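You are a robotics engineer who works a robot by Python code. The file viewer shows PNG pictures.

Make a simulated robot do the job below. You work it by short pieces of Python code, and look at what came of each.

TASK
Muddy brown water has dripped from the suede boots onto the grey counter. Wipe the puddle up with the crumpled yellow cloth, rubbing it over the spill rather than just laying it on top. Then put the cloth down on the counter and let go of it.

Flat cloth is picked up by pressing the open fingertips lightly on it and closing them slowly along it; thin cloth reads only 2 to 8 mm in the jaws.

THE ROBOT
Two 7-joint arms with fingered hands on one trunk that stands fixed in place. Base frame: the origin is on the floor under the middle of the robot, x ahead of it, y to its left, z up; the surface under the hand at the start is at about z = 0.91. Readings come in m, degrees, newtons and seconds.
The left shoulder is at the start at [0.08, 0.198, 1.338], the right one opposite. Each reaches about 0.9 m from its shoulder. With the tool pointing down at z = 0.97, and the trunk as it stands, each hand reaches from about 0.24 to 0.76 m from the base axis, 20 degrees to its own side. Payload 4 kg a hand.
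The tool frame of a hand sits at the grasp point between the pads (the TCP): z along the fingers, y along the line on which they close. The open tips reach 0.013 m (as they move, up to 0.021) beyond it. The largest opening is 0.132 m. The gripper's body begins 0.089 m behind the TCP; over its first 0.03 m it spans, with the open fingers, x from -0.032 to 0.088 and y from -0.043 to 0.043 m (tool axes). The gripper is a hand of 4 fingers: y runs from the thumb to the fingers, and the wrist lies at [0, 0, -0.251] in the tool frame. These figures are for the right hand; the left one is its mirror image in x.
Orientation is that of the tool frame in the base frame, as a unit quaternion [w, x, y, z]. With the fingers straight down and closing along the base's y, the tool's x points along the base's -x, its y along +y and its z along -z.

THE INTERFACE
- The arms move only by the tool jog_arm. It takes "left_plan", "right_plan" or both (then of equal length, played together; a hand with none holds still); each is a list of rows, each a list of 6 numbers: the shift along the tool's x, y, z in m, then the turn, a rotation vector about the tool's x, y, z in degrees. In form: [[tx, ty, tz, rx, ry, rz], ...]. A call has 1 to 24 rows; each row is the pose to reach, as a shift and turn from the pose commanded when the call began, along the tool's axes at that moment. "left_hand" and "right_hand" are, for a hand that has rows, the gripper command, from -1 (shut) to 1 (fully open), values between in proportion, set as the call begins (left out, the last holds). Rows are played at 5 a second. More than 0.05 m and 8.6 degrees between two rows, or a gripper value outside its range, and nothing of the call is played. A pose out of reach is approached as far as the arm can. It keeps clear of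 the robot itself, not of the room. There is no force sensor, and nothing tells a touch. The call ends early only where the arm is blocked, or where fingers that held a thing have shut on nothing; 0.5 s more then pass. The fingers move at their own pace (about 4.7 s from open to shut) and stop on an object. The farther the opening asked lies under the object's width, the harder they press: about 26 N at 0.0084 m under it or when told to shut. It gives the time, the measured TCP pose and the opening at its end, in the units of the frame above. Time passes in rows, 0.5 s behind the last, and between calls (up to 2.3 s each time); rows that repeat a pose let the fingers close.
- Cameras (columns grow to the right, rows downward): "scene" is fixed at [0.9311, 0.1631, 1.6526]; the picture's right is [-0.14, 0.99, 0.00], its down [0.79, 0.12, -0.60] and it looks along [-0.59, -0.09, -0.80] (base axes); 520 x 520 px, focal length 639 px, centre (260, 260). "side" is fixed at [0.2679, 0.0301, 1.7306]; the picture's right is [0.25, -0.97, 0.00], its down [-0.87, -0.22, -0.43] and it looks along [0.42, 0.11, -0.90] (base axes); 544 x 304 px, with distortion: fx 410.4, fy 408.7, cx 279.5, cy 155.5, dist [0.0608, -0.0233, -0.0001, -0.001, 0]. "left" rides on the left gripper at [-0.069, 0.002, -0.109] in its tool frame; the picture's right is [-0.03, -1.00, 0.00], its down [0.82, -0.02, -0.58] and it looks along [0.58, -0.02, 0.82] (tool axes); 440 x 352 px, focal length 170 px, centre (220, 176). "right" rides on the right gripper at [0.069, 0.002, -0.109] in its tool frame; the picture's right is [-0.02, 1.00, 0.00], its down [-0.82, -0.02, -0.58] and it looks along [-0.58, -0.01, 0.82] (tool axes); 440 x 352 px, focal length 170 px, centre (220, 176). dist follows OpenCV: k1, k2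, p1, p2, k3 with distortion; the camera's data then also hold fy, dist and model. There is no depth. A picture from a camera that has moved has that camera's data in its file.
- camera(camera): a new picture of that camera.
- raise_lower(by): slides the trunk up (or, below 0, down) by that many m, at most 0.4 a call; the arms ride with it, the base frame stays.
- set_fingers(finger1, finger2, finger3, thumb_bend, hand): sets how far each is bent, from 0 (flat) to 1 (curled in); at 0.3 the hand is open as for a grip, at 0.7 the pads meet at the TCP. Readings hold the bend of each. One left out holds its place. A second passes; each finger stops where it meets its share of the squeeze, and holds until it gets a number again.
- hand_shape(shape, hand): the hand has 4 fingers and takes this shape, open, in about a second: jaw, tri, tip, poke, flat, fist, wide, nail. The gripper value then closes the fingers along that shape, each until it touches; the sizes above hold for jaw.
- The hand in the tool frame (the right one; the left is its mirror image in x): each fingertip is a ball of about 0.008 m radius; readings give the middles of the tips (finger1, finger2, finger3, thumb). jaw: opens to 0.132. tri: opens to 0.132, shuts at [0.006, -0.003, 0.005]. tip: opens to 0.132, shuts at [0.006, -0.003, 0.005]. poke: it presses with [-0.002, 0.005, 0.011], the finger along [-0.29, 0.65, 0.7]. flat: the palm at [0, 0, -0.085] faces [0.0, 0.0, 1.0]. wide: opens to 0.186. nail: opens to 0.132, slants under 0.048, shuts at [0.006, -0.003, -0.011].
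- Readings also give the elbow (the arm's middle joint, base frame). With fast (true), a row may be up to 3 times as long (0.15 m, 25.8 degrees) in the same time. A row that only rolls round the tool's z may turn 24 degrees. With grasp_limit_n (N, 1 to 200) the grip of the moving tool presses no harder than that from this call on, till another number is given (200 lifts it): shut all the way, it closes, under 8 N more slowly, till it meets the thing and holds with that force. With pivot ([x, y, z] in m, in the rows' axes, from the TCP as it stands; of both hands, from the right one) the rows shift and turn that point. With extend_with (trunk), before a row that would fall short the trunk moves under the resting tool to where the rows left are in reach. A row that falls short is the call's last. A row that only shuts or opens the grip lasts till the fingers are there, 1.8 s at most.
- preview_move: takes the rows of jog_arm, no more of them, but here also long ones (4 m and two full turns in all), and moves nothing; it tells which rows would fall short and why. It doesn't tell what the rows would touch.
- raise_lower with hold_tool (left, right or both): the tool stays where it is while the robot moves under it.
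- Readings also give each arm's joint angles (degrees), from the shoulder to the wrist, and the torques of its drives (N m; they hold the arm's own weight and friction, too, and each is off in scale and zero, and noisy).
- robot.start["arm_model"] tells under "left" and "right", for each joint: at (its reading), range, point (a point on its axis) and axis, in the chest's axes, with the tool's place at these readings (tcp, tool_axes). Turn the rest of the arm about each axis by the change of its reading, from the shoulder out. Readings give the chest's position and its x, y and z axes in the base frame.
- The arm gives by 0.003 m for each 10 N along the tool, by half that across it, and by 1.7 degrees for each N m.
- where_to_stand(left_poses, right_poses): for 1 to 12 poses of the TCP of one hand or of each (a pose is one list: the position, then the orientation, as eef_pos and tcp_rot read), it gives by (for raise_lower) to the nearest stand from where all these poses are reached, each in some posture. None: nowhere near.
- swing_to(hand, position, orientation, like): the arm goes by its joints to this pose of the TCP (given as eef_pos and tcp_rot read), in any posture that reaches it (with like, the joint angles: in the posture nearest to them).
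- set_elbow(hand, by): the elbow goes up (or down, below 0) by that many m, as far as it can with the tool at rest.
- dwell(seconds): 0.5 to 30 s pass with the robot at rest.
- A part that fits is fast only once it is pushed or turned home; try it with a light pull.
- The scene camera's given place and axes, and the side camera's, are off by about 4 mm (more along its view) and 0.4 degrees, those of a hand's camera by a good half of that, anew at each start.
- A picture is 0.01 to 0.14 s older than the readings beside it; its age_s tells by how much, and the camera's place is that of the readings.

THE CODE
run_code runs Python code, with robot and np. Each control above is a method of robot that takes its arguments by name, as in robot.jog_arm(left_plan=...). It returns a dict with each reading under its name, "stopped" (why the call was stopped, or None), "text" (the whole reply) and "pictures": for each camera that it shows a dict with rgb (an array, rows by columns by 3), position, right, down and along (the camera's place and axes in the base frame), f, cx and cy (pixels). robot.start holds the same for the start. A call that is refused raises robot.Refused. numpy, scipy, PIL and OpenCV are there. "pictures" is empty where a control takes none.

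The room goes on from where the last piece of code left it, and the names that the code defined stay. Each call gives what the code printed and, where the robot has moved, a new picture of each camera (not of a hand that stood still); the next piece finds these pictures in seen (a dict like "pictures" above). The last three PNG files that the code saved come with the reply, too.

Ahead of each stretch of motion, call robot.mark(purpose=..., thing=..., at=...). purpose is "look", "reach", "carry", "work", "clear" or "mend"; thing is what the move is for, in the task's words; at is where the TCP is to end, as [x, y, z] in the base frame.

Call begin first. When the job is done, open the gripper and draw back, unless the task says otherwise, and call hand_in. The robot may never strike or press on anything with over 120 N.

Request:
begin()

```text
The code runs in /workdir/runs/start0.
t: 0.0
left_eef_pos: [0.5569, 0.3075, 1.1456]
left_tcp_rot: [0.0, 0.0, 1.0, 0.002]
left_grip_width: 0.1315
left_shape: jaw
left_bend: [0.3, 0.3, 0.3, 0.3]
left_fingertips: [[-0.0178, 0.0739, 0.0047], [0.0177, 0.0744, 0.005], [0.0181, -0.0734, 0.0051], [-0.0185, -0.0741, 0.0053]]
left_joint angles: [13.0, 22.2, 93.9, 2.0, 73.3, -163.0, 150.4]
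left_joint torques: [1.54, 16.15, 12.12, 8.78, 0.19, 0.0, -0.25]
left_elbow: [0.2722, 0.2417, 1.2895]
right_eef_pos: [0.63, -0.0845, 1.1174]
right_tcp_rot: [-0.001, 0.0, 1.0, 0.0]
right_grip_width: 0.132
right_shape: jaw
right_bend: [0.3, 0.3, 0.3, 0.3]
right_fingertips: [[0.0173, 0.0738, 0.0055], [-0.0181, 0.0749, 0.005], [-0.0185, -0.0741, 0.0051], [0.0184, -0.0742, 0.0049]]
right_joint angles: [-11.6, 39.7, 55.2, 23.4, 105.5, 164.2, 27.1]
right_joint torques: [0.24, 27.09, 7.85, 5.7, -0.09, 0.27, -0.13]
right_elbow: [0.3435, -0.1436, 1.2616]
trunk travel left (down, up): [-0.747, 0.093]
chest position: [0.0051, 0.001, 1.3381]
chest axes: [[1.0, 0.0004, -0.0033], [-0.0004, 1.0, -0.0007], [0.0033, 0.0007, 1.0]]
at 0 s; pictures: scene, right, left, side
```

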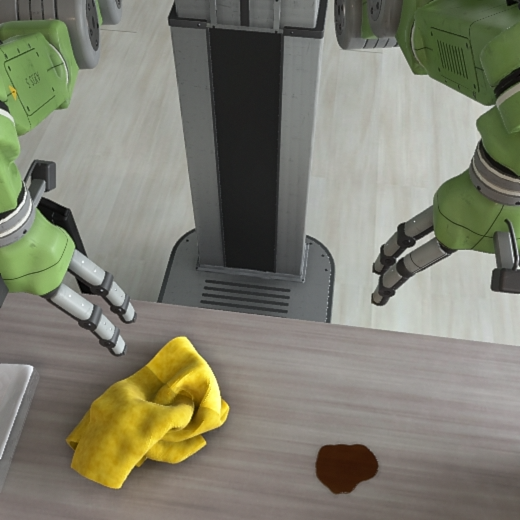

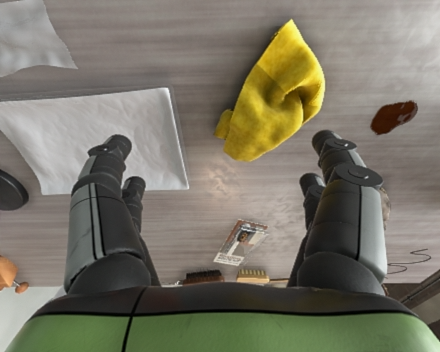

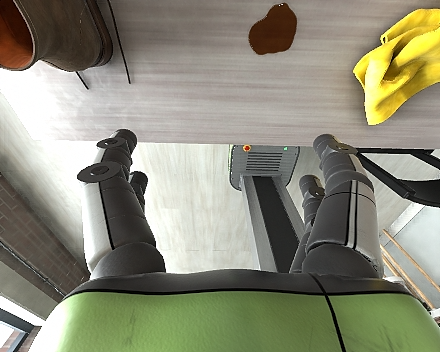

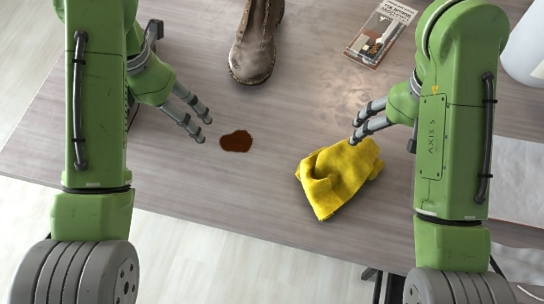

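```python
from PIL import Image
import cv2
P=robot.start['pictures']
for k,v in P.items():
    print(k,{a:(np.round(b,4).tolist() if a!='rgb' and not isinstance(b,str) else (b.shape if a=='rgb' else b)) for a,b in v.items()})
print(robot.start.keys())
print(robot.start['arm_model'])
Image.fromarray(P['scene']['rgb']).resize((1300,1300),Image.LANCZOS).save('a.png')
Image.fromarray(P['side']['rgb']).resize((1632,912),Image.LANCZOS).save('b.png')
Image.fromarray(P['right']['rgb']).resize((1320,1056),Image.LANCZOS).save('c.png')
```

```text
scene {'position': [0.9311, 0.1631, 1.6526], 'right': [-0.1446, 0.9895, 0.0], 'down': [0.7948, 0.1161, -0.5956], 'along': [-0.5893, -0.0861, -0.8033], 'f': 638.9, 'cx': 260.0, 'cy': 260.0, 'age_s': 0.024, 'rgb': (520, 520, 3)}
right {'position': [0.5601, -0.0828, 1.2261], 'right': [0.0247, 0.9997, 0.0007], 'down': [0.816, -0.0206, 0.5777], 'along': [0.5775, -0.0137, -0.8163], 'f': 169.9, 'cx': 220.0, 'cy': 176.0, 'age_s': 0.027, 'rgb': (352, 440, 3)}
left {'position': [0.6272, 0.3099, 1.2547], 'right': [0.0263, -0.9997, -0.0021], 'down': [-0.8165, -0.0227, 0.577], 'along': [-0.5768, -0.0136, -0.8168], 'f': 169.9, 'cx': 220.0, 'cy': 176.0, 'age_s': 0.043, 'rgb': (352, 440, 3)}
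side {'position': [0.2679, 0.0301, 1.7306], 'right': [0.2482, -0.9687, 0.0], 'down': [-0.8727, -0.2236, -0.434], 'along': [0.4205, 0.1077, -0.9009], 'f': 410.4, 'cx': 279.5, 'cy': 155.5, 'fy': 408.7, 'dist': [0.0608, -0.0233, -0.0001, -0.001, 0.0], 'model': 'radial', 'age_s': 0.042, 'rgb': (304, 544, 3)}
dict_keys(['stopped', 'text', 't', 'left_eef_pos', 'left_tcp_rot', 'left_grip_width', 'left_shape', 'left_bend', 'left_fingertips', 'left_joint angles', 'left_joint torques', 'left_elbow', 'right_eef_pos', 'right_tcp_rot', 'right_grip_width', 'right_shape', 'right_bend', 'right_fingertips', 'right_joint angles', 'right_joint torques', 'right_elbow', 'trunk travel left (down, up)', 'chest position', 'chest axes', 'pictures', 'arm_model'])
{'left': {'at': [12.96, 22.17, 93.92, 2.02, 73.29, -162.99, 150.36], 'range': [[-107.0, 107.0], [-66.0, 124.0], [-26.0, 95.0], [2.0, 147.0], [-164.0, 164.0], [-164.0, 164.0], [-172.0, 172.0]], 'point': [[0.0753, 0.1965, 0.1006], [0.0756, 0.1966, 0.0005], [0.1379, 0.2109, -0.1548], [0.2691, 0.2411, -0.0481], [0.3695, 0.2642, -0.0335], [0.5475, 0.3052, 0.0648], [0.5481, 0.3054, -0.0051]], 'axis': [[-0.0033, -0.0007, 1.0], [0.2242, -0.9745, 0.0001], [0.2242, -0.9745, 0.0001], [0.2242, -0.9745, 0.0001], [-0.858, -0.1975, -0.4741], [-0.7566, -0.4295, 0.4931], [-0.0078, -0.0028, 1.0]], 'slides': [False, False, False, False, False, False, False], 'tcp': [0.5495, 0.3059, -0.1865], 'tool_axes': [[-1.0, 0.0001, -0.0078], [0.0001, 1.0, 0.0028], [0.0078, 0.0028, -1.0]]}, 'right': {'at': [-11.58, 39.71, 55.22, 23.37, 105.51, 164.2, 27.07], 'range': [[-107.0, 107.0], [-66.0, 124.0], [-26.0, 95.0], [2.0, 147.0], [-164.0, 164.0], [-164.0, 164.0], [-172.0, 172.0]], 'point': [[0.0753, -0.1985, 0.1003], [0.0756, -0.1984, 0.0003], [0.1811, -0.1768, -0.1286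], [0.3418, -0.1439, -0.0777], [0.4427, -0.1232, -0.0628], [0.6214, -0.0866, 0.0362], [0.6218, -0.0865, -0.0338]], 'axis': [[0.0033, 0.0007, -1.0], [0.2008, -0.9796, 0.0], [0.2008, -0.9796, 0.0], [0.2008, -0.9796, 0.0], [0.8609, 0.1764, 0.4771], [0.7741, 0.3951, -0.4946], [0.0064, 0.0014, -1.0]], 'slides': [False, False, False, False, False, False, False], 'tcp': [0.623, -0.0862, -0.2151], 'tool_axes': [[-1.0, -0.0004, -0.0064], [-0.0004, 1.0, 0.0014], [0.0064, 0.0014, -1.0]]}}
at 0 s; pictures: a.png, b.png, c.png
```

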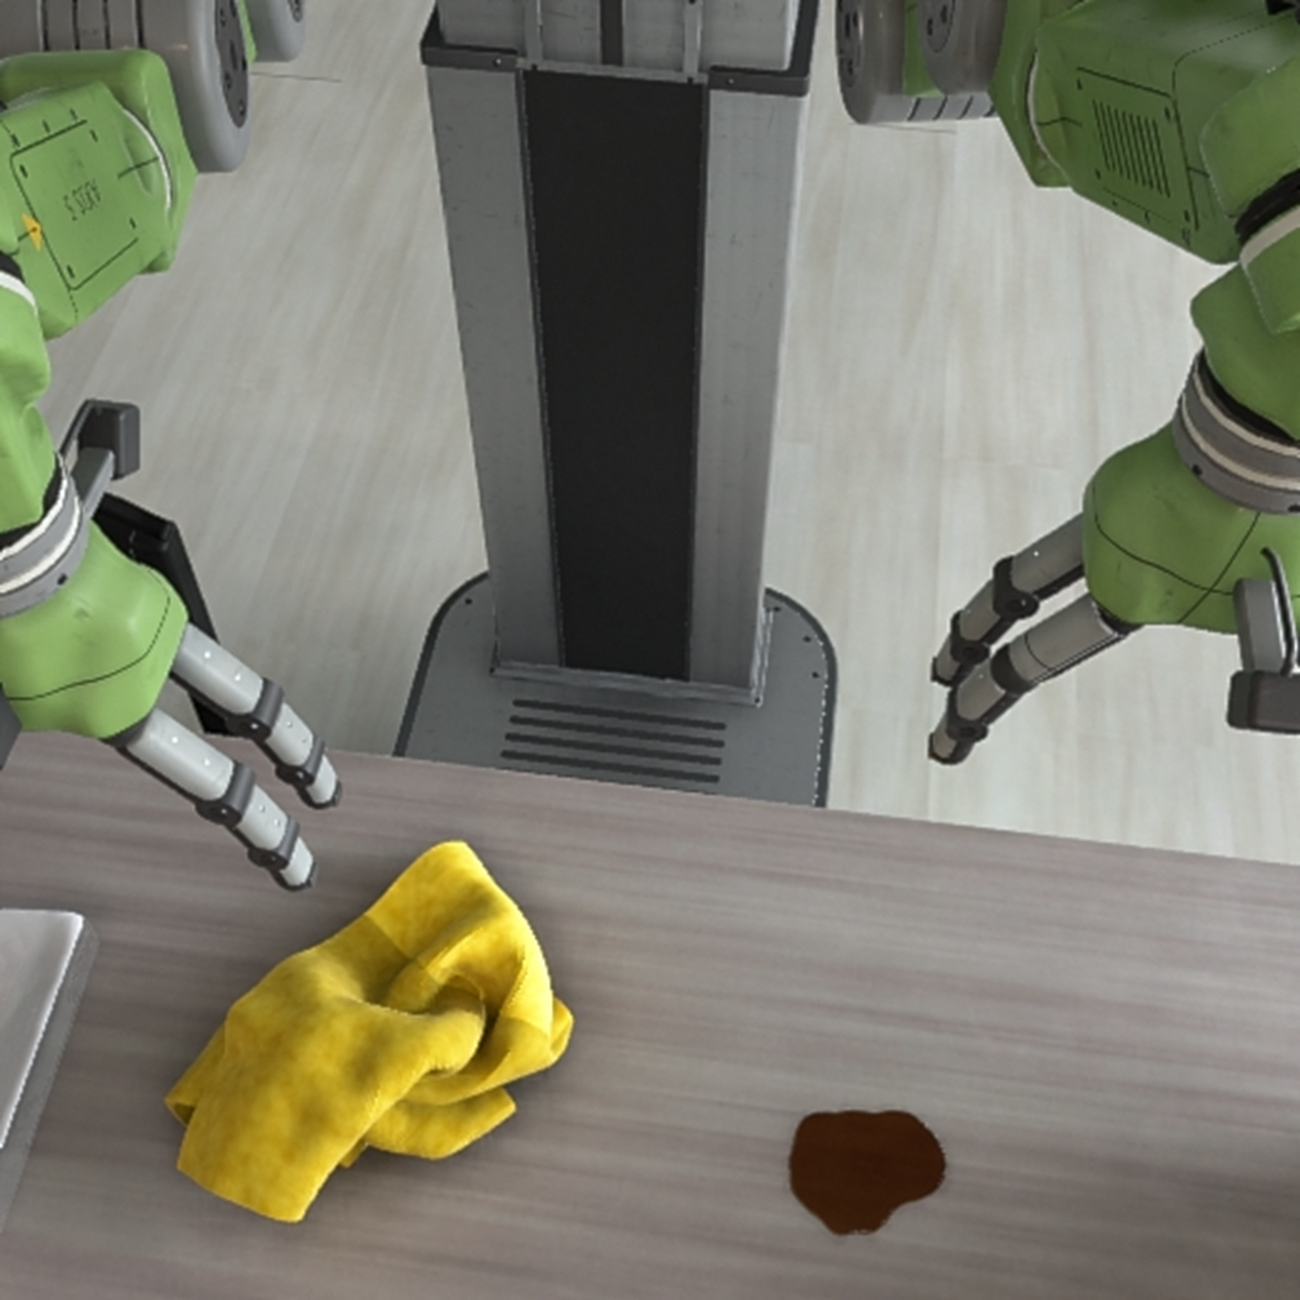

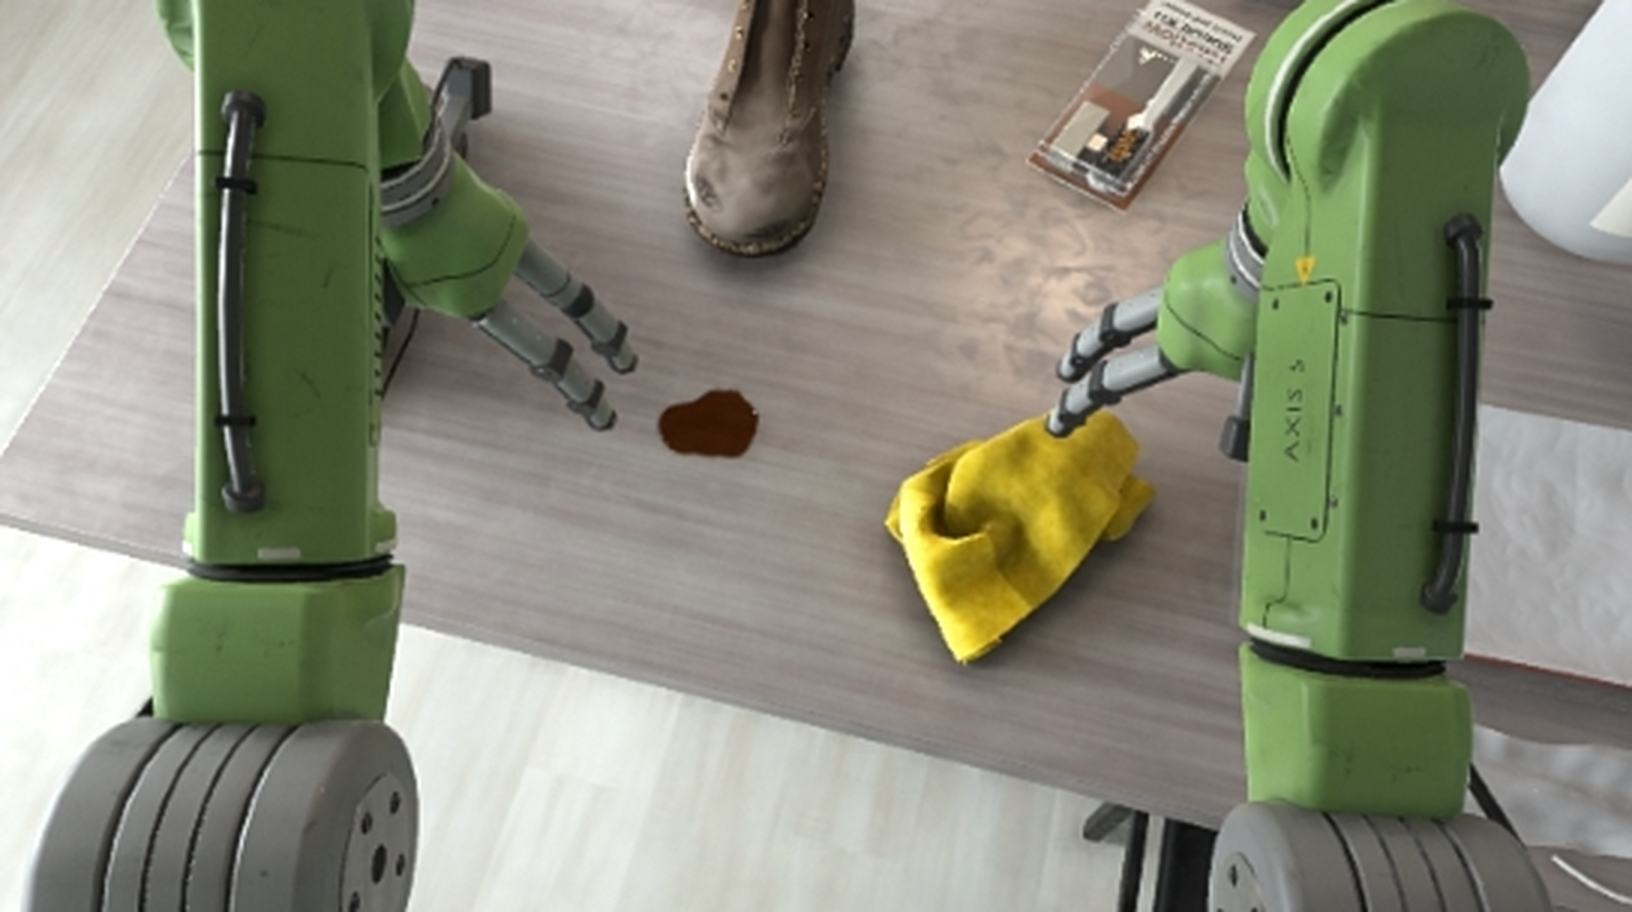

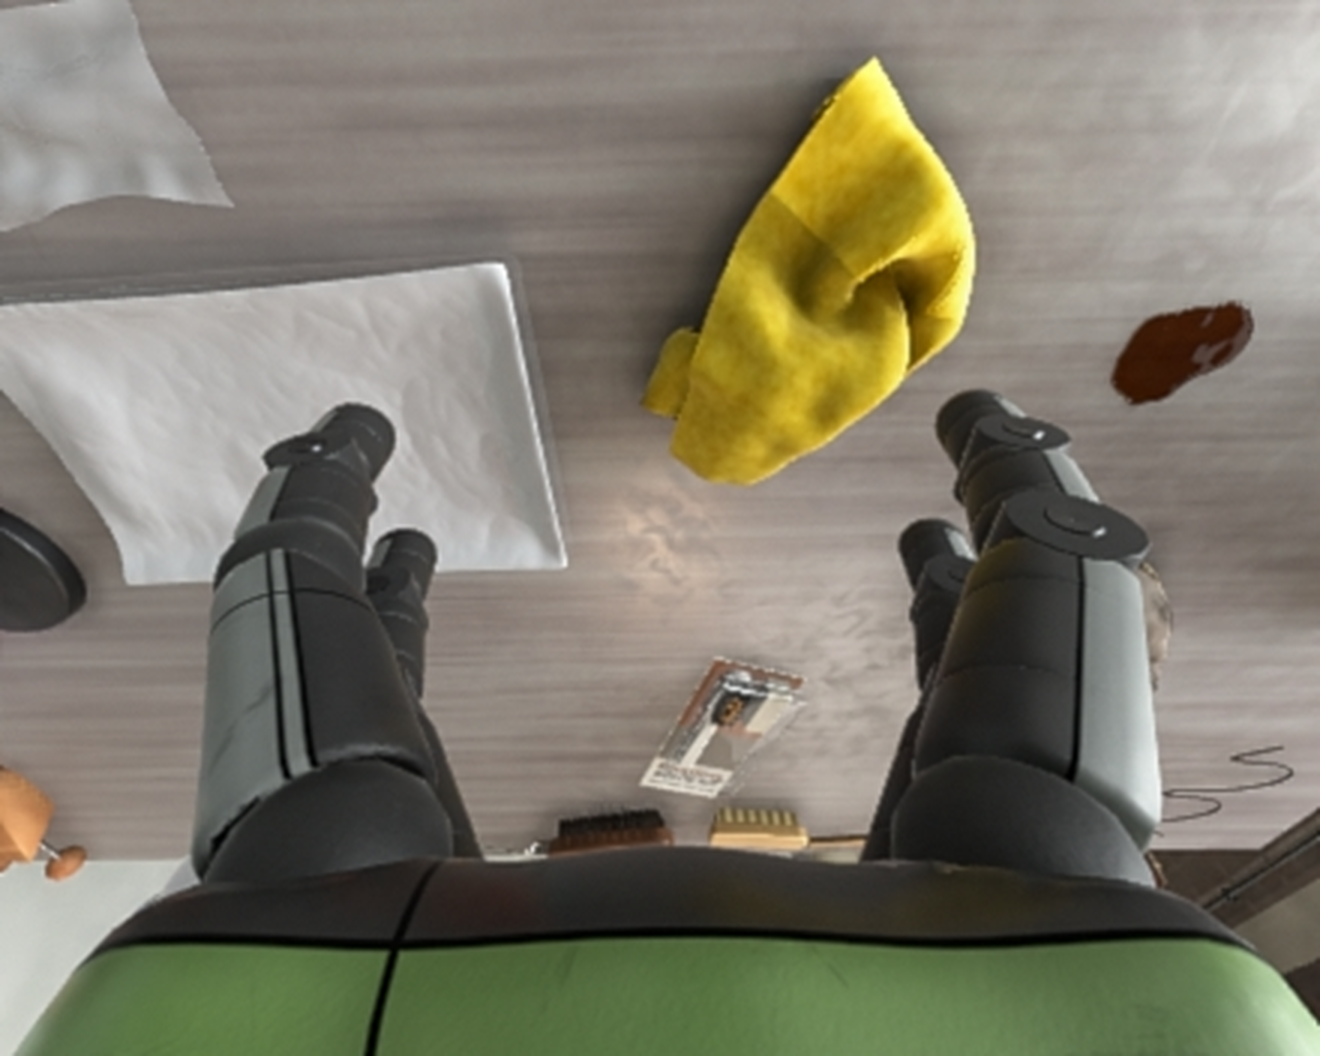

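```python
from scipy.spatial.transform import Rotation as Rot
def ray(c,u,v):
    if 'dist' in c:
        K=np.array([[c['f'],0,c['cx']],[0,c['fy'],c['cy']],[0,0,1]])
        x,y=cv2.undistortPoints(np.array([[[u,v]]],float),K,np.array(c['dist']))[0,0]
    else:
        x,y=(u-c['cx'])/c['f'],(v-c['cy'])/c['f']
    d=np.array(c['along'])+x*np.array(c['right'])+y*np.array(c['down'])
    return np.array(c['position']),d/np.linalg.norm(d)
def onz(c,u,v,z):
    o,d=ray(c,u,v); return o+d*(z-o[2])/d[2]
def proj(c,p):
    p=np.asarray(p,float); q=p-np.array(c['position'])
    z=q@np.array(c['along']); x=q@np.array(c['right'])/z; y=q@np.array(c['down'])/z
    if 'dist' in c:
        k1,k2,p1,p2,k3=c['dist']; r2=x*x+y*y; s=1+k1*r2+k2*r2**2+k3*r2**3
        x,y=x*s+2*p1*x*y+p2*(r2+2*x*x),y*s+p1*(r2+2*y*y)+2*p2*x*y
    return np.stack([c['cx']+c['f']*x,c['cy']+c.get('fy',c['f'])*y],-1)
def tri(obs):
    A=np.zeros((3,3));b=np.zeros(3);R=[]
    for c,u,v in obs:
        o,d=ray(c,u,v);M=np.eye(3)-np.outer(d,d);A+=M;b+=M@o;R.append((o,M))
    p=np.linalg.solve(A,b)
    return p,[round(float(np.linalg.norm(M@(p-o))),4) for o,M in R]
def largest(m,seed=None):
    n,l,s,cen=cv2.connectedComponentsWithStats(m.astype(np.uint8))
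    i=l[seed[1],seed[0]] if seed else 1+np.argmax(s[1:,4])
    return l==i
from scipy import ndimage as ndi
def ymask(c):
    h=cv2.cvtColor(c['rgb'],cv2.COLOR_RGB2HSV)
    return (h[...,0]>17)&(h[...,0]<33)&(h[...,1]>130)&(h[...,2]>30)
def pmask(c):
    h=cv2.cvtColor(c['rgb'],cv2.COLOR_RGB2HSV)
    return (h[...,0]<17)&(h[...,1]>120)
seeds={'scene':(345,466),'side':(236,142),'right':(388,118),'left':(272,30)}
obs=[];PM={}
for k,s in seeds.items():
    m=ndi.binary_fill_holes(largest(pmask(P[k]),s));PM[k]=m
    v,u=np.nonzero(m);obs.append((P[k],u.mean()+.5,v.mean()+.5))
    pts=np.array([onz(P[k],a+.5,b+.5,0.91) for a,b in zip(u,v)])
    print(k,pts.mean(0).round(4),pts.min(0).round(4),pts.max(0).round(4))
print(tri(obs)); print(tri([obs[0],obs[1],obs[3]]))
def ortho(c,z,x0=0.35,x1=0.95,y0=-0.25,y1=0.55,res=0.001):
    xs=np.arange(x1,x0,-res);ys=np.arange(y1,y0,-res)
    X,Y=np.meshgrid(xs,ys,indexing='ij')
    uv=proj(c,np.stack([X,Y,np.full_like(X,z)],-1)).astype(np.float32)-.5
    im=cv2.remap(c['rgb'],uv[...,0],uv[...,1],cv2.INTER_CUBIC)
    for x in np.arange(np.ceil(x0*20)/20,x1,0.05):
        r=int(round((x1-x)/res));im[min(r,im.shape[0]-1),::3]=(0,0,255);cv2.putText(im,'%.2f'%x,(0,r),0,0.35,(255,0,0))
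    for y in np.arange(np.ceil(y0*20)/20,y1,0.05):
        r=int(round((y1-y)/res));im[::3,min(r,im.shape[1]-1)]=(0,0,255);cv2.putText(im,'%.2f'%y,(r,10),0,0.35,(255,0,0))
    return im
o=[ortho(P[k],0.91) for k in ['scene','side','right','left']]
Image.fromarray(np.vstack([np.hstack(o[:2]),np.hstack(o[2:])])).save('a.png')
Image.fromarray(P['left']['rgb']).resize((1320,1056),Image.LANCZOS).save('c.png')
```

```text
scene [0.669  0.2253 0.91  ] [0.6409 0.1917 0.91  ] [0.7012 0.2626 0.91  ]
side [0.6601 0.2298 0.91  ] [0.6336 0.196  0.91  ] [0.6922 0.2672 0.91  ]
right [0.6593 0.2284 0.91  ] [0.6333 0.1983 0.91  ] [0.6908 0.2633 0.91  ]
left [0.6603 0.2276 0.91  ] [0.6309 0.1944 0.91  ] [0.6916 0.2655 0.91  ]
(array([0.66243167, 0.22846622, 0.90627185]), [0.0058, 0.0023, 0.0039, 0.0022])
(array([0.66366268, 0.22773093, 0.90230935]), [0.0032, 0.0038, 0.0029])
at 0 s; pictures: a.png, c.png
```

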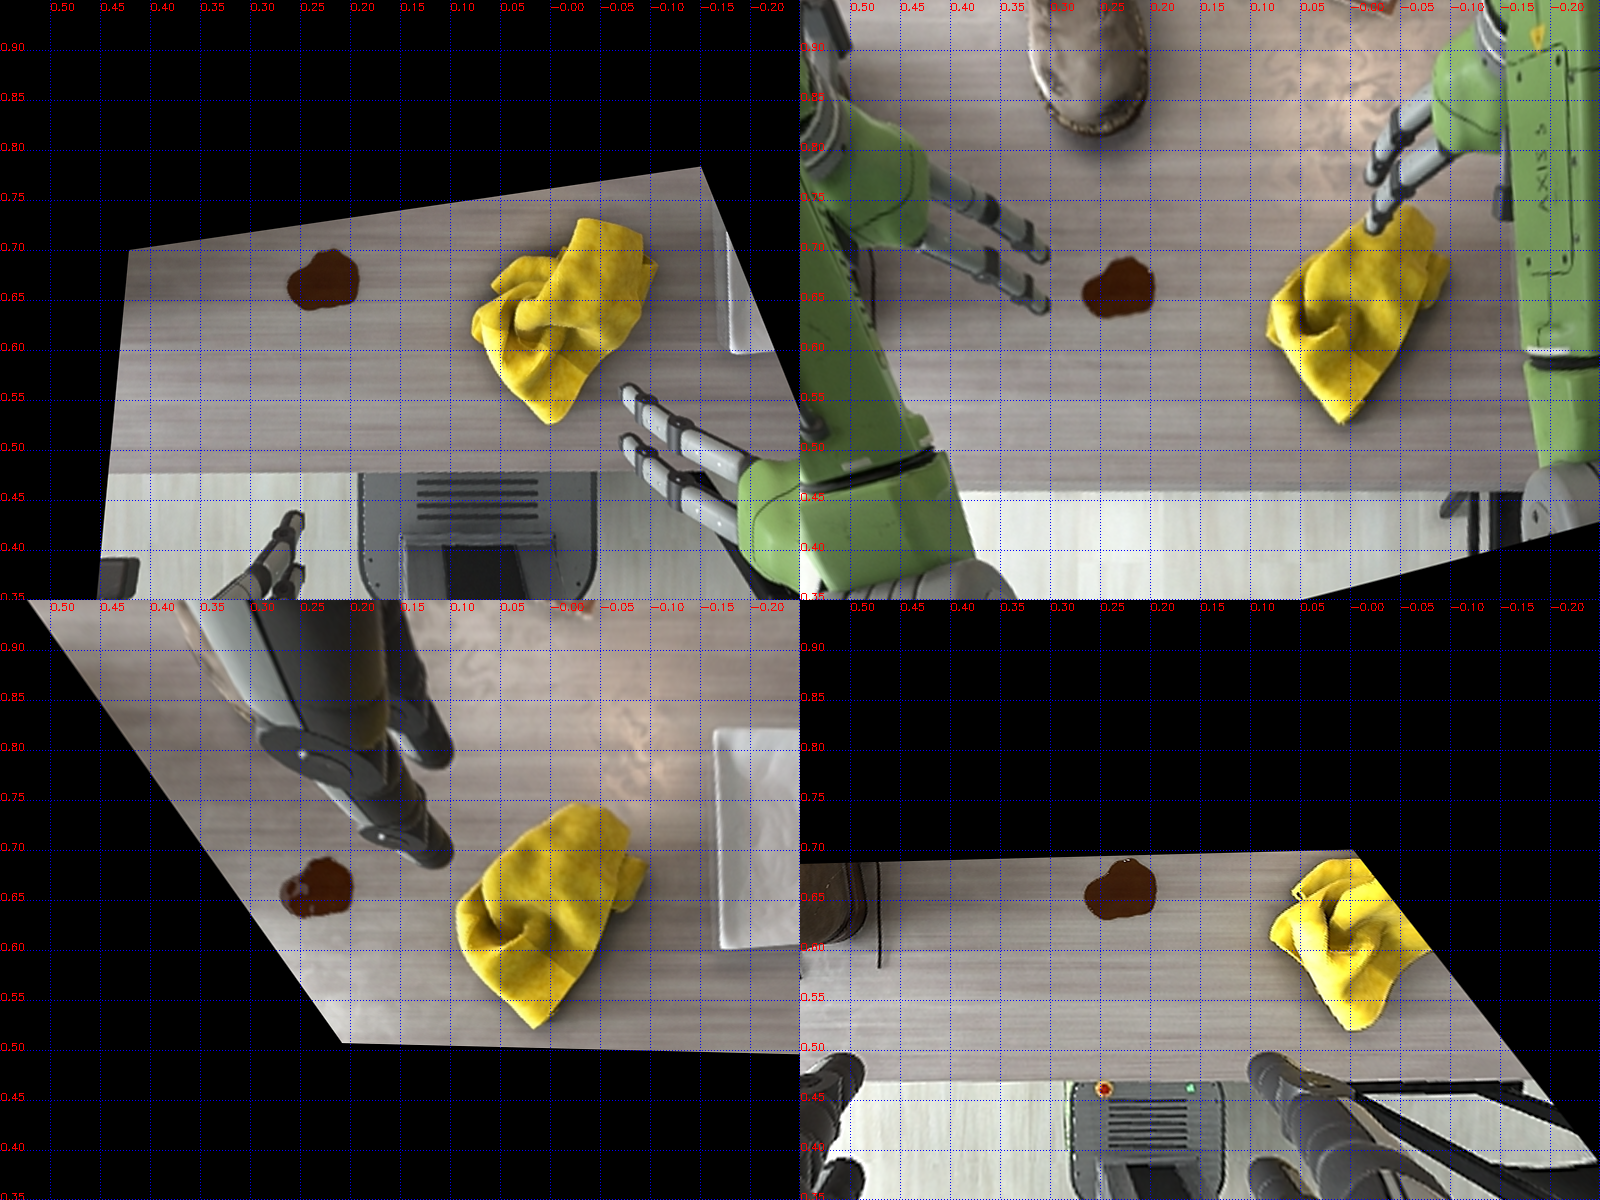

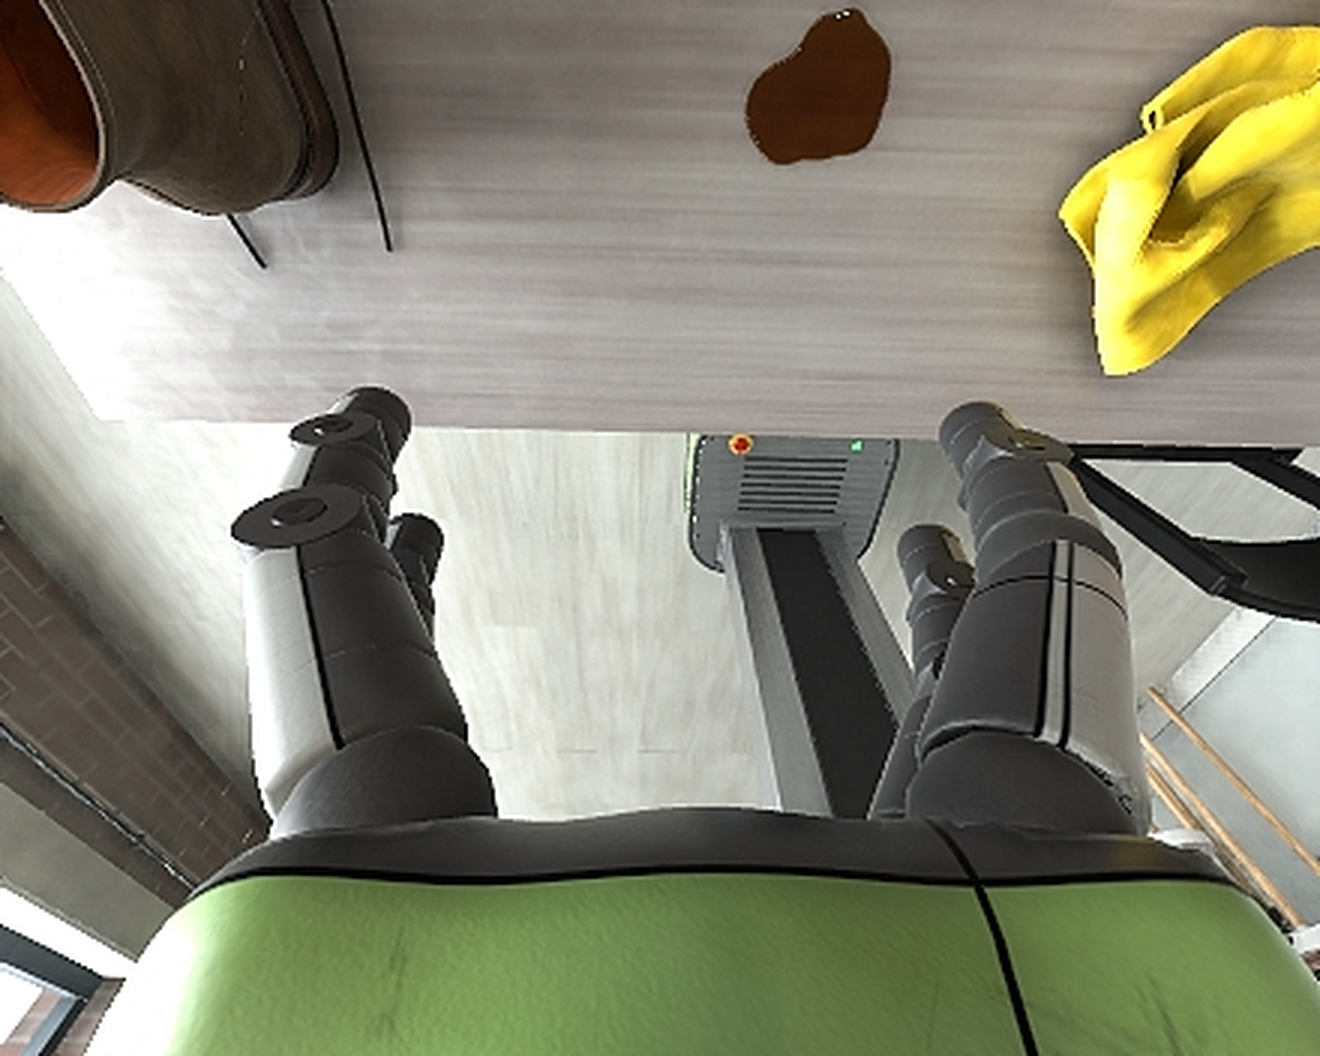

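```python
ims=[]
for z in [0.92,0.94,0.96,0.98]:
    ims.append(np.hstack([ortho(P[k],z,0.5,0.77,-0.13,0.13,0.0007) for k in ['scene','side','right','left']]))
Image.fromarray(np.vstack(ims)).save('a.png')
def crop(k,box,s,PP=None):
    PP=PP or P
    im=Image.fromarray(PP[k]['rgb']).crop(box);return im.resize((im.width*s,im.height*s),Image.LANCZOS)
W=Image.new('RGB',(1800,1600))
W.paste(crop('scene',(60,330,240,490),5),(0,0))
W.paste(crop('side',(285,125,395,225),8),(900,0))
W.paste(crop('right',(190,10,350,170),5),(0,800))
W.paste(crop('left',(320,0,440,130),6),(900,800))
W.save('b.png')
```

```text
at 0 s; pictures: a.png, b.png
```

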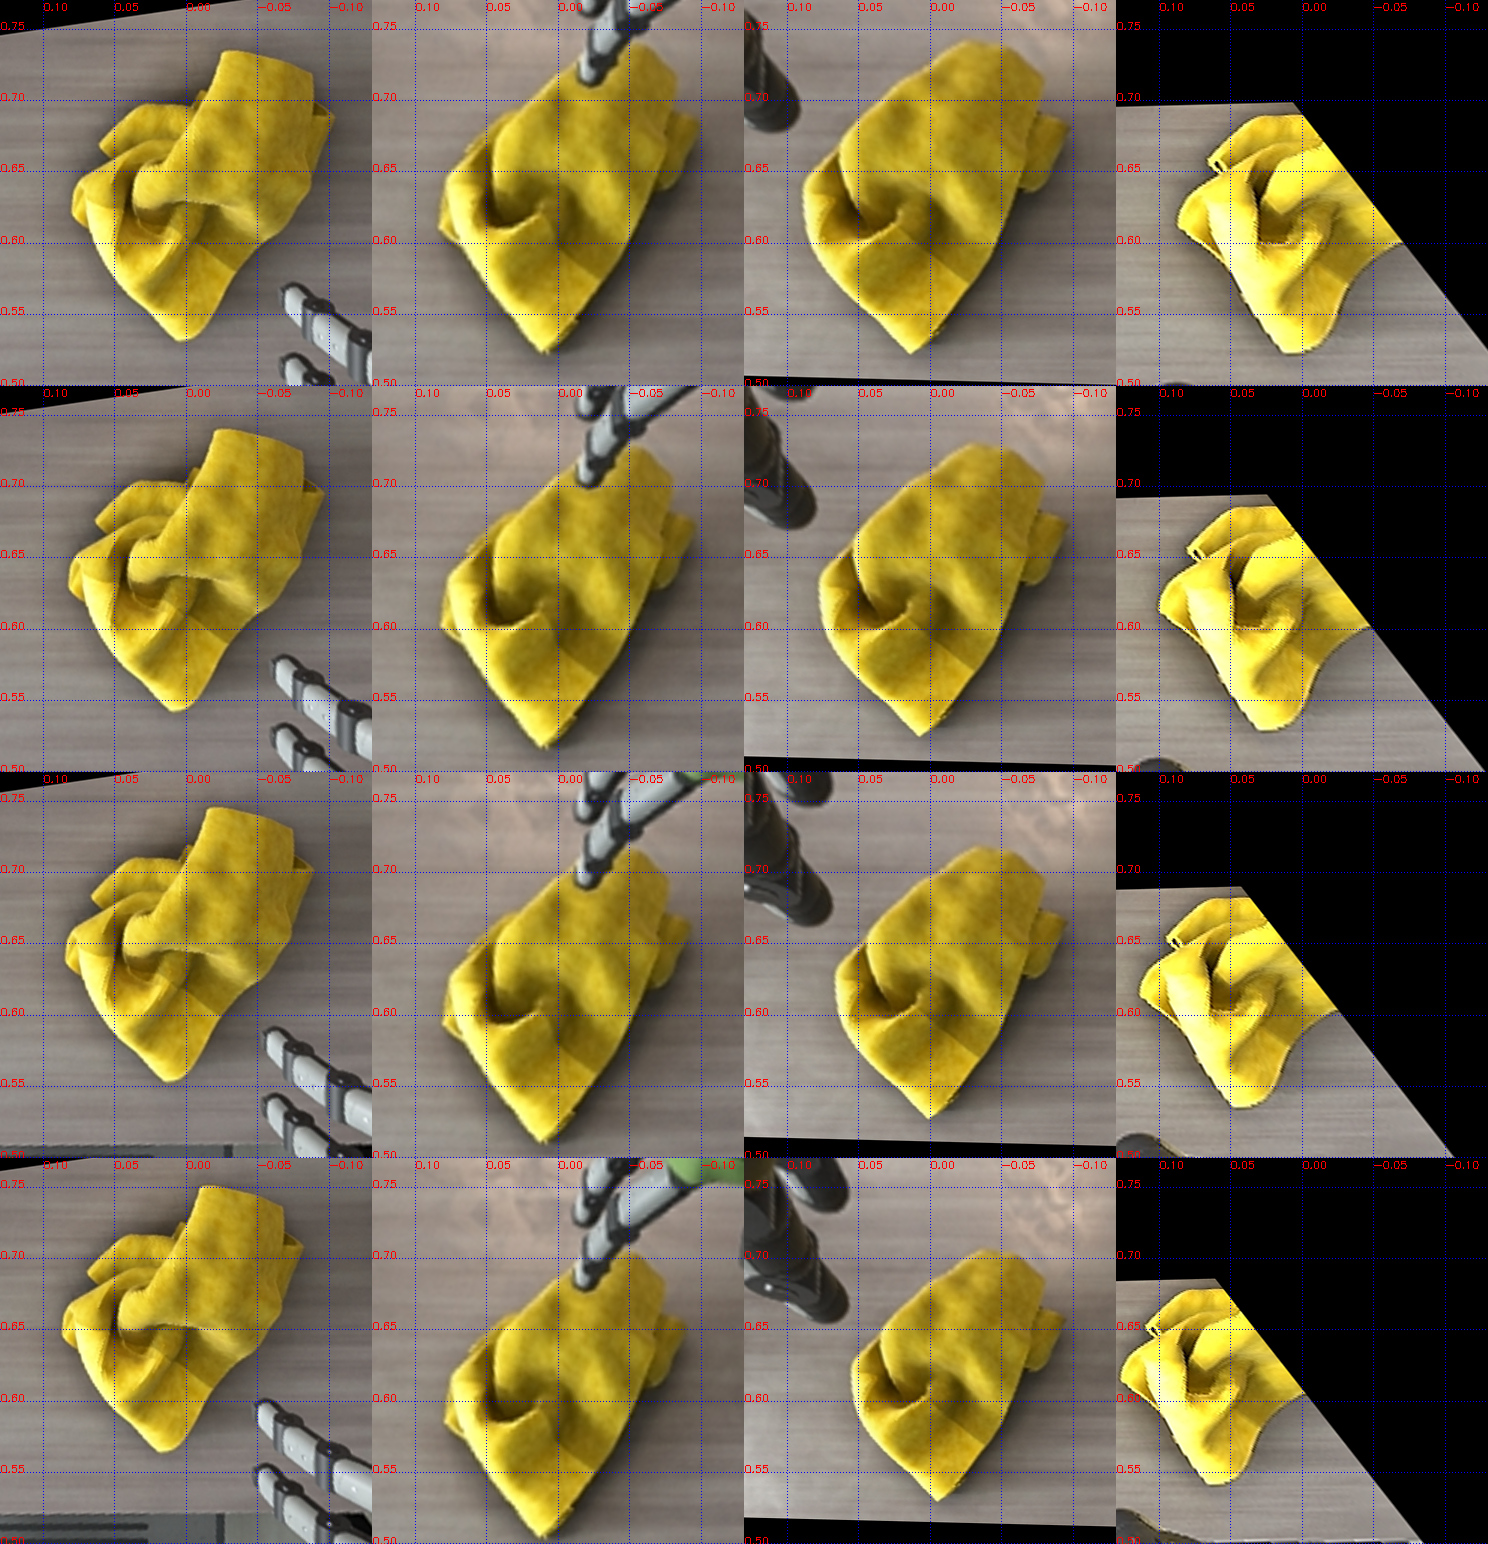

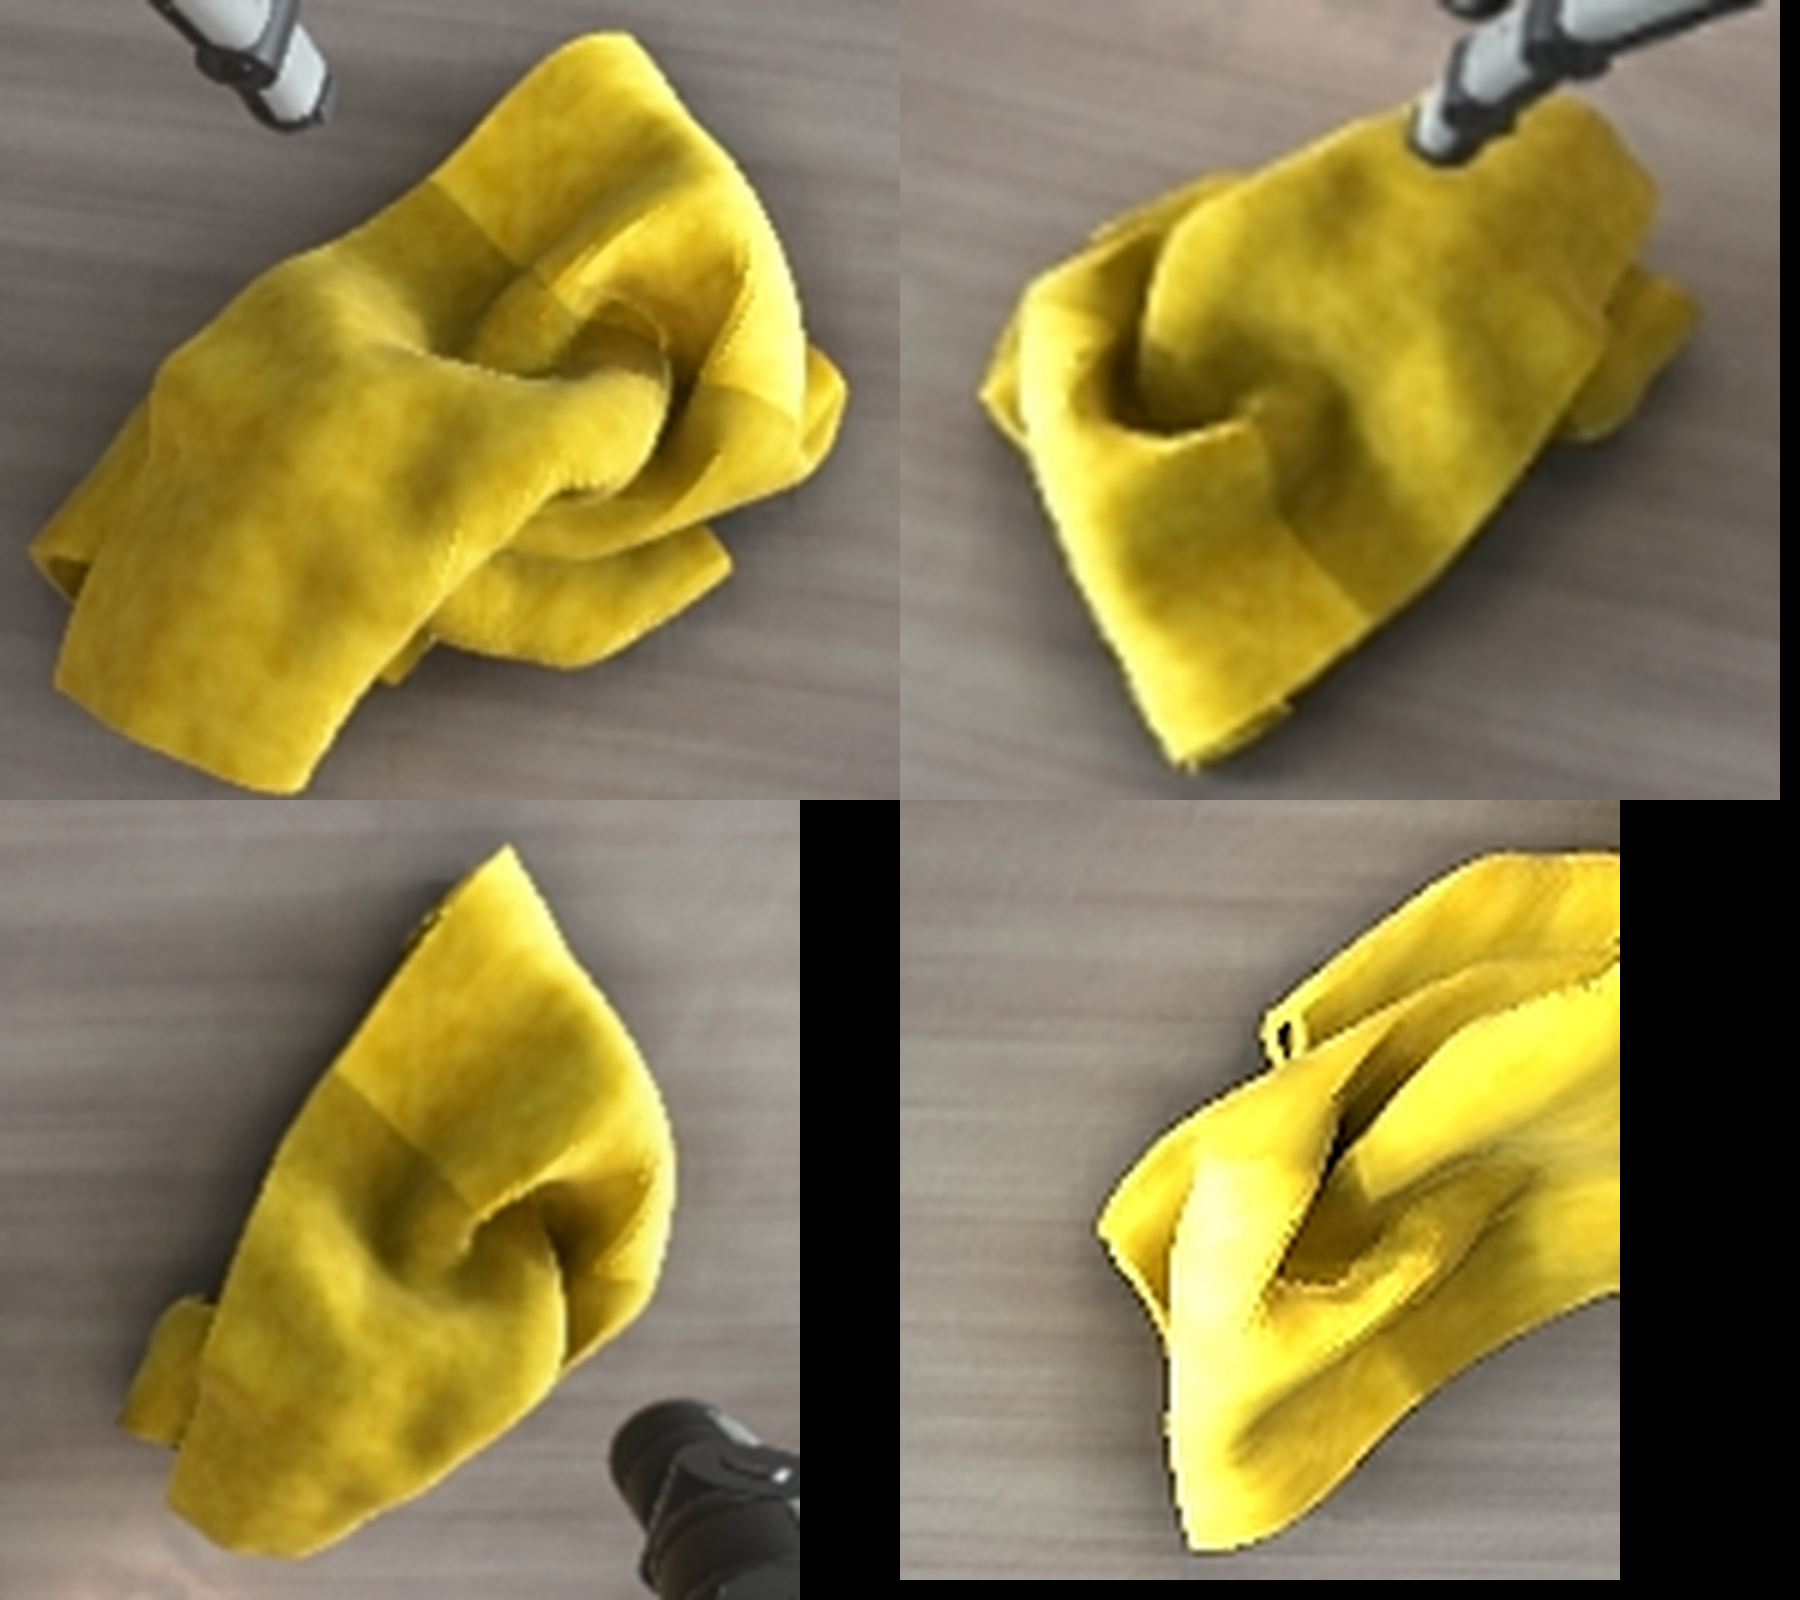

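```python
import copy
from scipy.optimize import least_squares
S=robot.start
def Rq(q): return Rot.from_quat([q[1],q[2],q[3],q[0]])
def tips(r,h): return np.array(r[h+'_eef_pos'])+Rq(r[h+'_tcp_rot']).apply(np.array(r[h+'_fingertips']))
for h in ['left','right']:
    T=tips(S,h)
    for k in ['scene','side']:
        print(h,k,(proj(P[k],T)*(2.5 if k=='scene' else 3)).round(0).tolist())
def sc(x,y): return (P['scene'],60+x/5,330+y/5)
def sd(x,y): return (P['side'],285+(x-900)/8,125+y/8)
def rt(x,y): return (P['right'],190+x/5,10+(y-800)/5)
def lf(x,y): return (P['left'],320+(x-900)/6,(y-800)/6)
for n,o in dict(
 seam_edge=[sc(435,178),sd(1372,620),rt(332,1072),lf(1420,1400)],
 seam_in=[sc(520,265),sd(1280,522),rt(425,1160),lf(1385,1345)],
 flapR=[sc(30,548),sd(1702,312),rt(120,1420)],
 cornerL=[sc(848,385),sd(980,395),lf(1098,1228)],
 cornerF=[sc(732,568),sd(1092,237),lf(1270,1020)],
 near=[sc(625,35),sd(1180,770),rt(508,845),lf(1192,1548)],
 farR=[sc(55,685),sd(1660,190),rt(168,1500)],
 farL=[sc(298,792),sd(1578,98),rt(240,1555)],
 seam2=[sc(703,383),sd(1090,310),rt(610,1275),lf(1330,1170)],
 ).items():
    p,e=tri(o);print(n,p.round(4),e)
```

```text
left scene [[1360.0, 774.0], [1350.0, 698.0], [969.0, 654.0], [964.0, 730.0]]
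left side [[368.0, 306.0], [340.0, 359.0], [597.0, 419.0], [620.0, 363.0]]
right scene [[334.0, 772.0], [313.0, 849.0], [-55.0, 802.0], [-19.0, 725.0]]
right side [[1060.0, 426.0], [1068.0, 372.0], [1332.0, 428.0], [1327.0, 486.0]]
seam_edge [ 0.574  -0.0307  0.92  ] [0.0062, 0.0012, 0.0033, 0.0036]
seam_in [ 0.594  -0.0021  0.9267] [0.0092, 0.0019, 0.0041, 0.0082]
flapR [ 0.6848 -0.101   0.9151] [0.0049, 0.0009, 0.0049]
cornerL [0.614  0.0815 0.9114] [0.0032, 0.0027, 0.0023]
cornerF [0.6637 0.0624 0.9162] [0.0042, 0.0034, 0.0056]
near [0.5246 0.0098 0.9169] [0.0075, 0.0011, 0.0054, 0.0018]
farR [ 0.7168 -0.0834  0.9195] [0.0047, 0.0007, 0.0051]
farL [ 0.7373 -0.0445  0.9191] [0.0184, 0.0129, 0.0056]
seam2 [0.6295 0.0553 0.9479] [0.0086, 0.0042, 0.0047, 0.0028]
at 0 s; pictures: none, as the robot has not moved
```

```python
OFF={'scene':(-6.0,6.3),'side':(0.5,-1.2)}
def fix(PP):
    Q={k:dict(v) for k,v in PP.items()}
    for k,(a,b) in OFF.items():
        if k in Q: Q[k]['cx']+=a;Q[k]['cy']+=b
    return Q
P=fix(robot.start['pictures'])
obs=[(P[k],np.nonzero(m)[1].mean()+.5,np.nonzero(m)[0].mean()+.5) for k,m in PM.items()]
print('puddle',tri(obs))
# plane sweep + hull
res=0.001
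xs=np.arange(0.76,0.50,-res);ys=np.arange(0.12,-0.13,-res)
X,Y=np.meshgrid(xs,ys,indexing='ij')
zs=np.arange(0.91,0.99,0.002)
M={k:ndi.binary_dilation(ndi.binary_fill_holes(largest(ymask(P[k]))),iterations=1).astype(np.float32) for k in P}
M['side'][125:148,345:366]=np.maximum(M['side'][125:148,345:366],1)
G={k:P[k]['rgb'][...,1].astype(np.float32) for k in P}
sc_=[];hull=[]
for z in zs:
    pts=np.stack([X,Y,np.full_like(X,z)],-1);I={};h=np.ones_like(X,bool)
    for k in P:
        uv=proj(P[k],pts).astype(np.float32)-.5
        a=cv2.remap(G[k],uv[...,0],uv[...,1],cv2.INTER_LINEAR)
        a=ndi.gaussian_filter(a,1.2)-ndi.gaussian_filter(a,6);I[k]=a/np.sqrt(ndi.gaussian_filter(a*a,6)+4)
        h&=cv2.remap(M[k],uv[...,0],uv[...,1],cv2.INTER_LINEAR,borderValue=1)>.5
    s=sum(ndi.gaussian_filter(I[a]*I[b],5) for a,b in [('scene','side'),('scene','right'),('side','right')])
    sc_.append(np.where(h,s,-9));hull.append(h)
sc_=np.array(sc_);hull=np.array(hull)
H=np.where(hull.any(0),zs[sc_.argmax(0)]-0.91,np.nan)
np.set_printoptions(linewidth=220,suppress=True)
print('     ',' '.join('%3d'%round(y*100) for y in ys[::10]))
for i in range(0,len(xs),10):
    print('%.2f '%xs[i],' '.join('  .' if np.isnan(h) else '%3d'%round(h*1000) for h in H[i,::10]))
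f=hull.any(0);print('centroid',X[f].mean(),Y[f].mean())
for ang in range(0,70,10):
    a=np.radians(ang);cy=np.array([np.sin(a),np.cos(a)]);cx=np.array([np.cos(a),-np.sin(a)])
    d=np.stack([X[f]-X[f].mean(),Y[f]-Y[f].mean()],-1);u=d@cx;v=d@cy
    print(ang,[(o,round(v[abs(u-o)<.006].min(),3),round(v[abs(u-o)<.006].max(),3)) for o in (-.036,-.018,0,.018,.036)])
```

```text
puddle (array([0.65957709, 0.22992283, 0.90854696]), [0.002, 0.002, 0.0002, 0.003])
       12  11  10   9   8   7   6   5   4   3   2   1   0  -1  -2  -3  -4  -5  -6  -7  -8  -9 -10 -11 -12
0.76    .   .   .   .   .   .   .   .   .   .   .   .   .   .   .   .   .   .   .   .   .   .   .   .   .
0.75    .   .   .   .   .   .   .   .   .   .   .   .   .   .   .   .   .   .   .   .   .   .   .   .   .
0.74    .   .   .   .   .   .   .   .   .   .   .   .   .   .   .   .   .   .   .   .   .   .   .   .   .
0.73    .   .   .   .   .   .   .   .   .   .   .   .   .   .  22  26  30   .   .   .   .   .   .   .   .
0.72    .   .   .   .   .   .   .   .   .   .   .   .   .   .  30  32  32  36  34   .   .   .   .   .   .
0.71    .   .   .   .   .   .   .   .   .   .   .   .   .  38  42  56  28  44  38  34  10   .   .   .   .
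0.70    .   .   .   .   .   .   .   .   .   .   .   .  42  10  48  72  46  44  40  18  18   .   .   .   .
0.69    .   .   .   .   .   .   .   .   .  10   6   6  48  48  46  52  52  48  30  28  38   .   .   .   .
0.68    .   .   .   .   .   .   .   .   0  16   0  54  54  50  54   8  54  50  42  36  26  22   .   .   .
0.67    .   .   .   .   .   .   .  14  38  52  18  58  58  58  58  58  54  48  42  54  28  22   .   .   .
0.66    .   .   .   .   .   .   8  10  50  58  72  60  60  58  60  58  56  52  48  54  16  12   .   .   .
0.65    .   .   .   .   .   .  34  42  46  64  16  56  56  60  60  58  56  52  48  52  16   .   .   .   .
0.64    .   .   .   .   .  30  36  40  42  56  56  44  50  76  62  56  50  50  46  44  16   .   .   .   .
0.63    .   .   .   .   .  32  36  34  34  42  38  40  36  32  46  52  46  42  40  26   .   .   .   .   .
0.62    .   .   .   .   .   .  38  30  28  26  28  28  32  28  28  40  40  38  38   .   .   .   .   .   .
0.61    .   .   .   .   .   .  40  26  14  26  26  58  26  20  20  18  10  30   .   .   .   .   .   .   .
0.60    .   .   .   .   .   .  42  42  30  36  66  62  18  14  16  16  20  24   .   .   .   .   .   .   .
0.59    .   .   .   .   .   .   .  44  42  40  40  14  14  10  12  14  14   .   .   .   .   .   .   .   .
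0.58    .   .   .   .   .   .   .  40  42  42  18  14  14  10  10  12   .   .   .   .   .   .   .   .   .
0.57    .   .   .   .   .   .   .   .  34  28  18  18  16  12  12  12   .   .   .   .   .   .   .   .   .
0.56    .   .   .   .   .   .   .   .  26  24  22  18  18  16  14   .   .   .   .   .   .   .   .   .   .
0.55    .   .   .   .   .   .   .   .   .  18  24  20  20  18   .   .   .   .   .   .   .   .   .   .   .
0.54    .   .   .   .   .   .   .   .   .   .  18  22  20  16   .   .   .   .   .   .   .   .   .   .   .
0.53    .   .   .   .   .   .   .   .   .   .   .  14  18   .   .   .   .   .   .   .   .   .   .   .   .
0.52    .   .   .   .   .   .   .   .   .   .   .   .   .   .   .   .   .   .   .   .   .   .   .   .   .
0.51    .   .   .   .   .   .   .   .   .   .   .   .   .   .   .   .   .   .   .   .   .   .   .   .   .
centroid 0.6371983439611686 -0.008605834205767703
0 [(-0.036, np.float64(-0.046), np.float64(0.074)), (-0.018, np.float64(-0.055), np.float64(0.082)), (0, np.float64(-0.074), np.float64(0.086)), (0.018, np.float64(-0.083), np.float64(0.077)), (0.036, np.float64(-0.089), np.float64(0.069))]
10 [(-0.036, np.float64(-0.049), np.float64(0.073)), (-0.018, np.float64(-0.054), np.float64(0.084)), (0, np.float64(-0.067), np.float64(0.08)), (0.018, np.float64(-0.073), np.float64(0.076)), (0.036, np.float64(-0.078), np.float64(0.065))]
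20 [(-0.036, np.float64(-0.052), np.float64(0.08)), (-0.018, np.float64(-0.054), np.float64(0.08)), (0, np.float64(-0.057), np.float64(0.078)), (0.018, np.float64(-0.067), np.float64(0.071)), (0.036, np.float64(-0.069), np.float64(0.062))]
30 [(-0.036, np.float64(-0.056), np.float64(0.074)), (-0.018, np.float64(-0.057), np.float64(0.077)), (0, np.float64(-0.057), np.float64(0.075)), (0.018, np.float64(-0.057), np.float64(0.068)), (0.036, np.float64(-0.062), np.float64(0.055))]
40 [(-0.036, np.float64(-0.062), np.float64(0.072)), (-0.018, np.float64(-0.06), np.float64(0.073)), (0, np.float64(-0.058), np.float64(0.071)), (0.018, np.float64(-0.054), np.float64(0.066)), (0.036, np.float64(-0.056), np.float64(0.055))]
50 [(-0.036, np.float64(-0.071), np.float64(0.068)), (-0.018, np.float64(-0.066), np.float64(0.069)), (0, np.float64(-0.061), np.float64(0.069)), (0.018, np.float64(-0.055), np.float64(0.06)), (0.036, np.float64(-0.047), np.float64(0.059))]
60 [(-0.036, np.float64(-0.083), np.float64(0.065)), (-0.018, np.float64(-0.074), np.float64(0.067)), (0, np.float64(-0.066), np.float64(0.065)), (0.018, np.float64(-0.058), np.float64(0.063)), (0.036, np.float64(-0.047), np.float64(0.069))]
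at 0 s; pictures: none, as the robot has not moved
```

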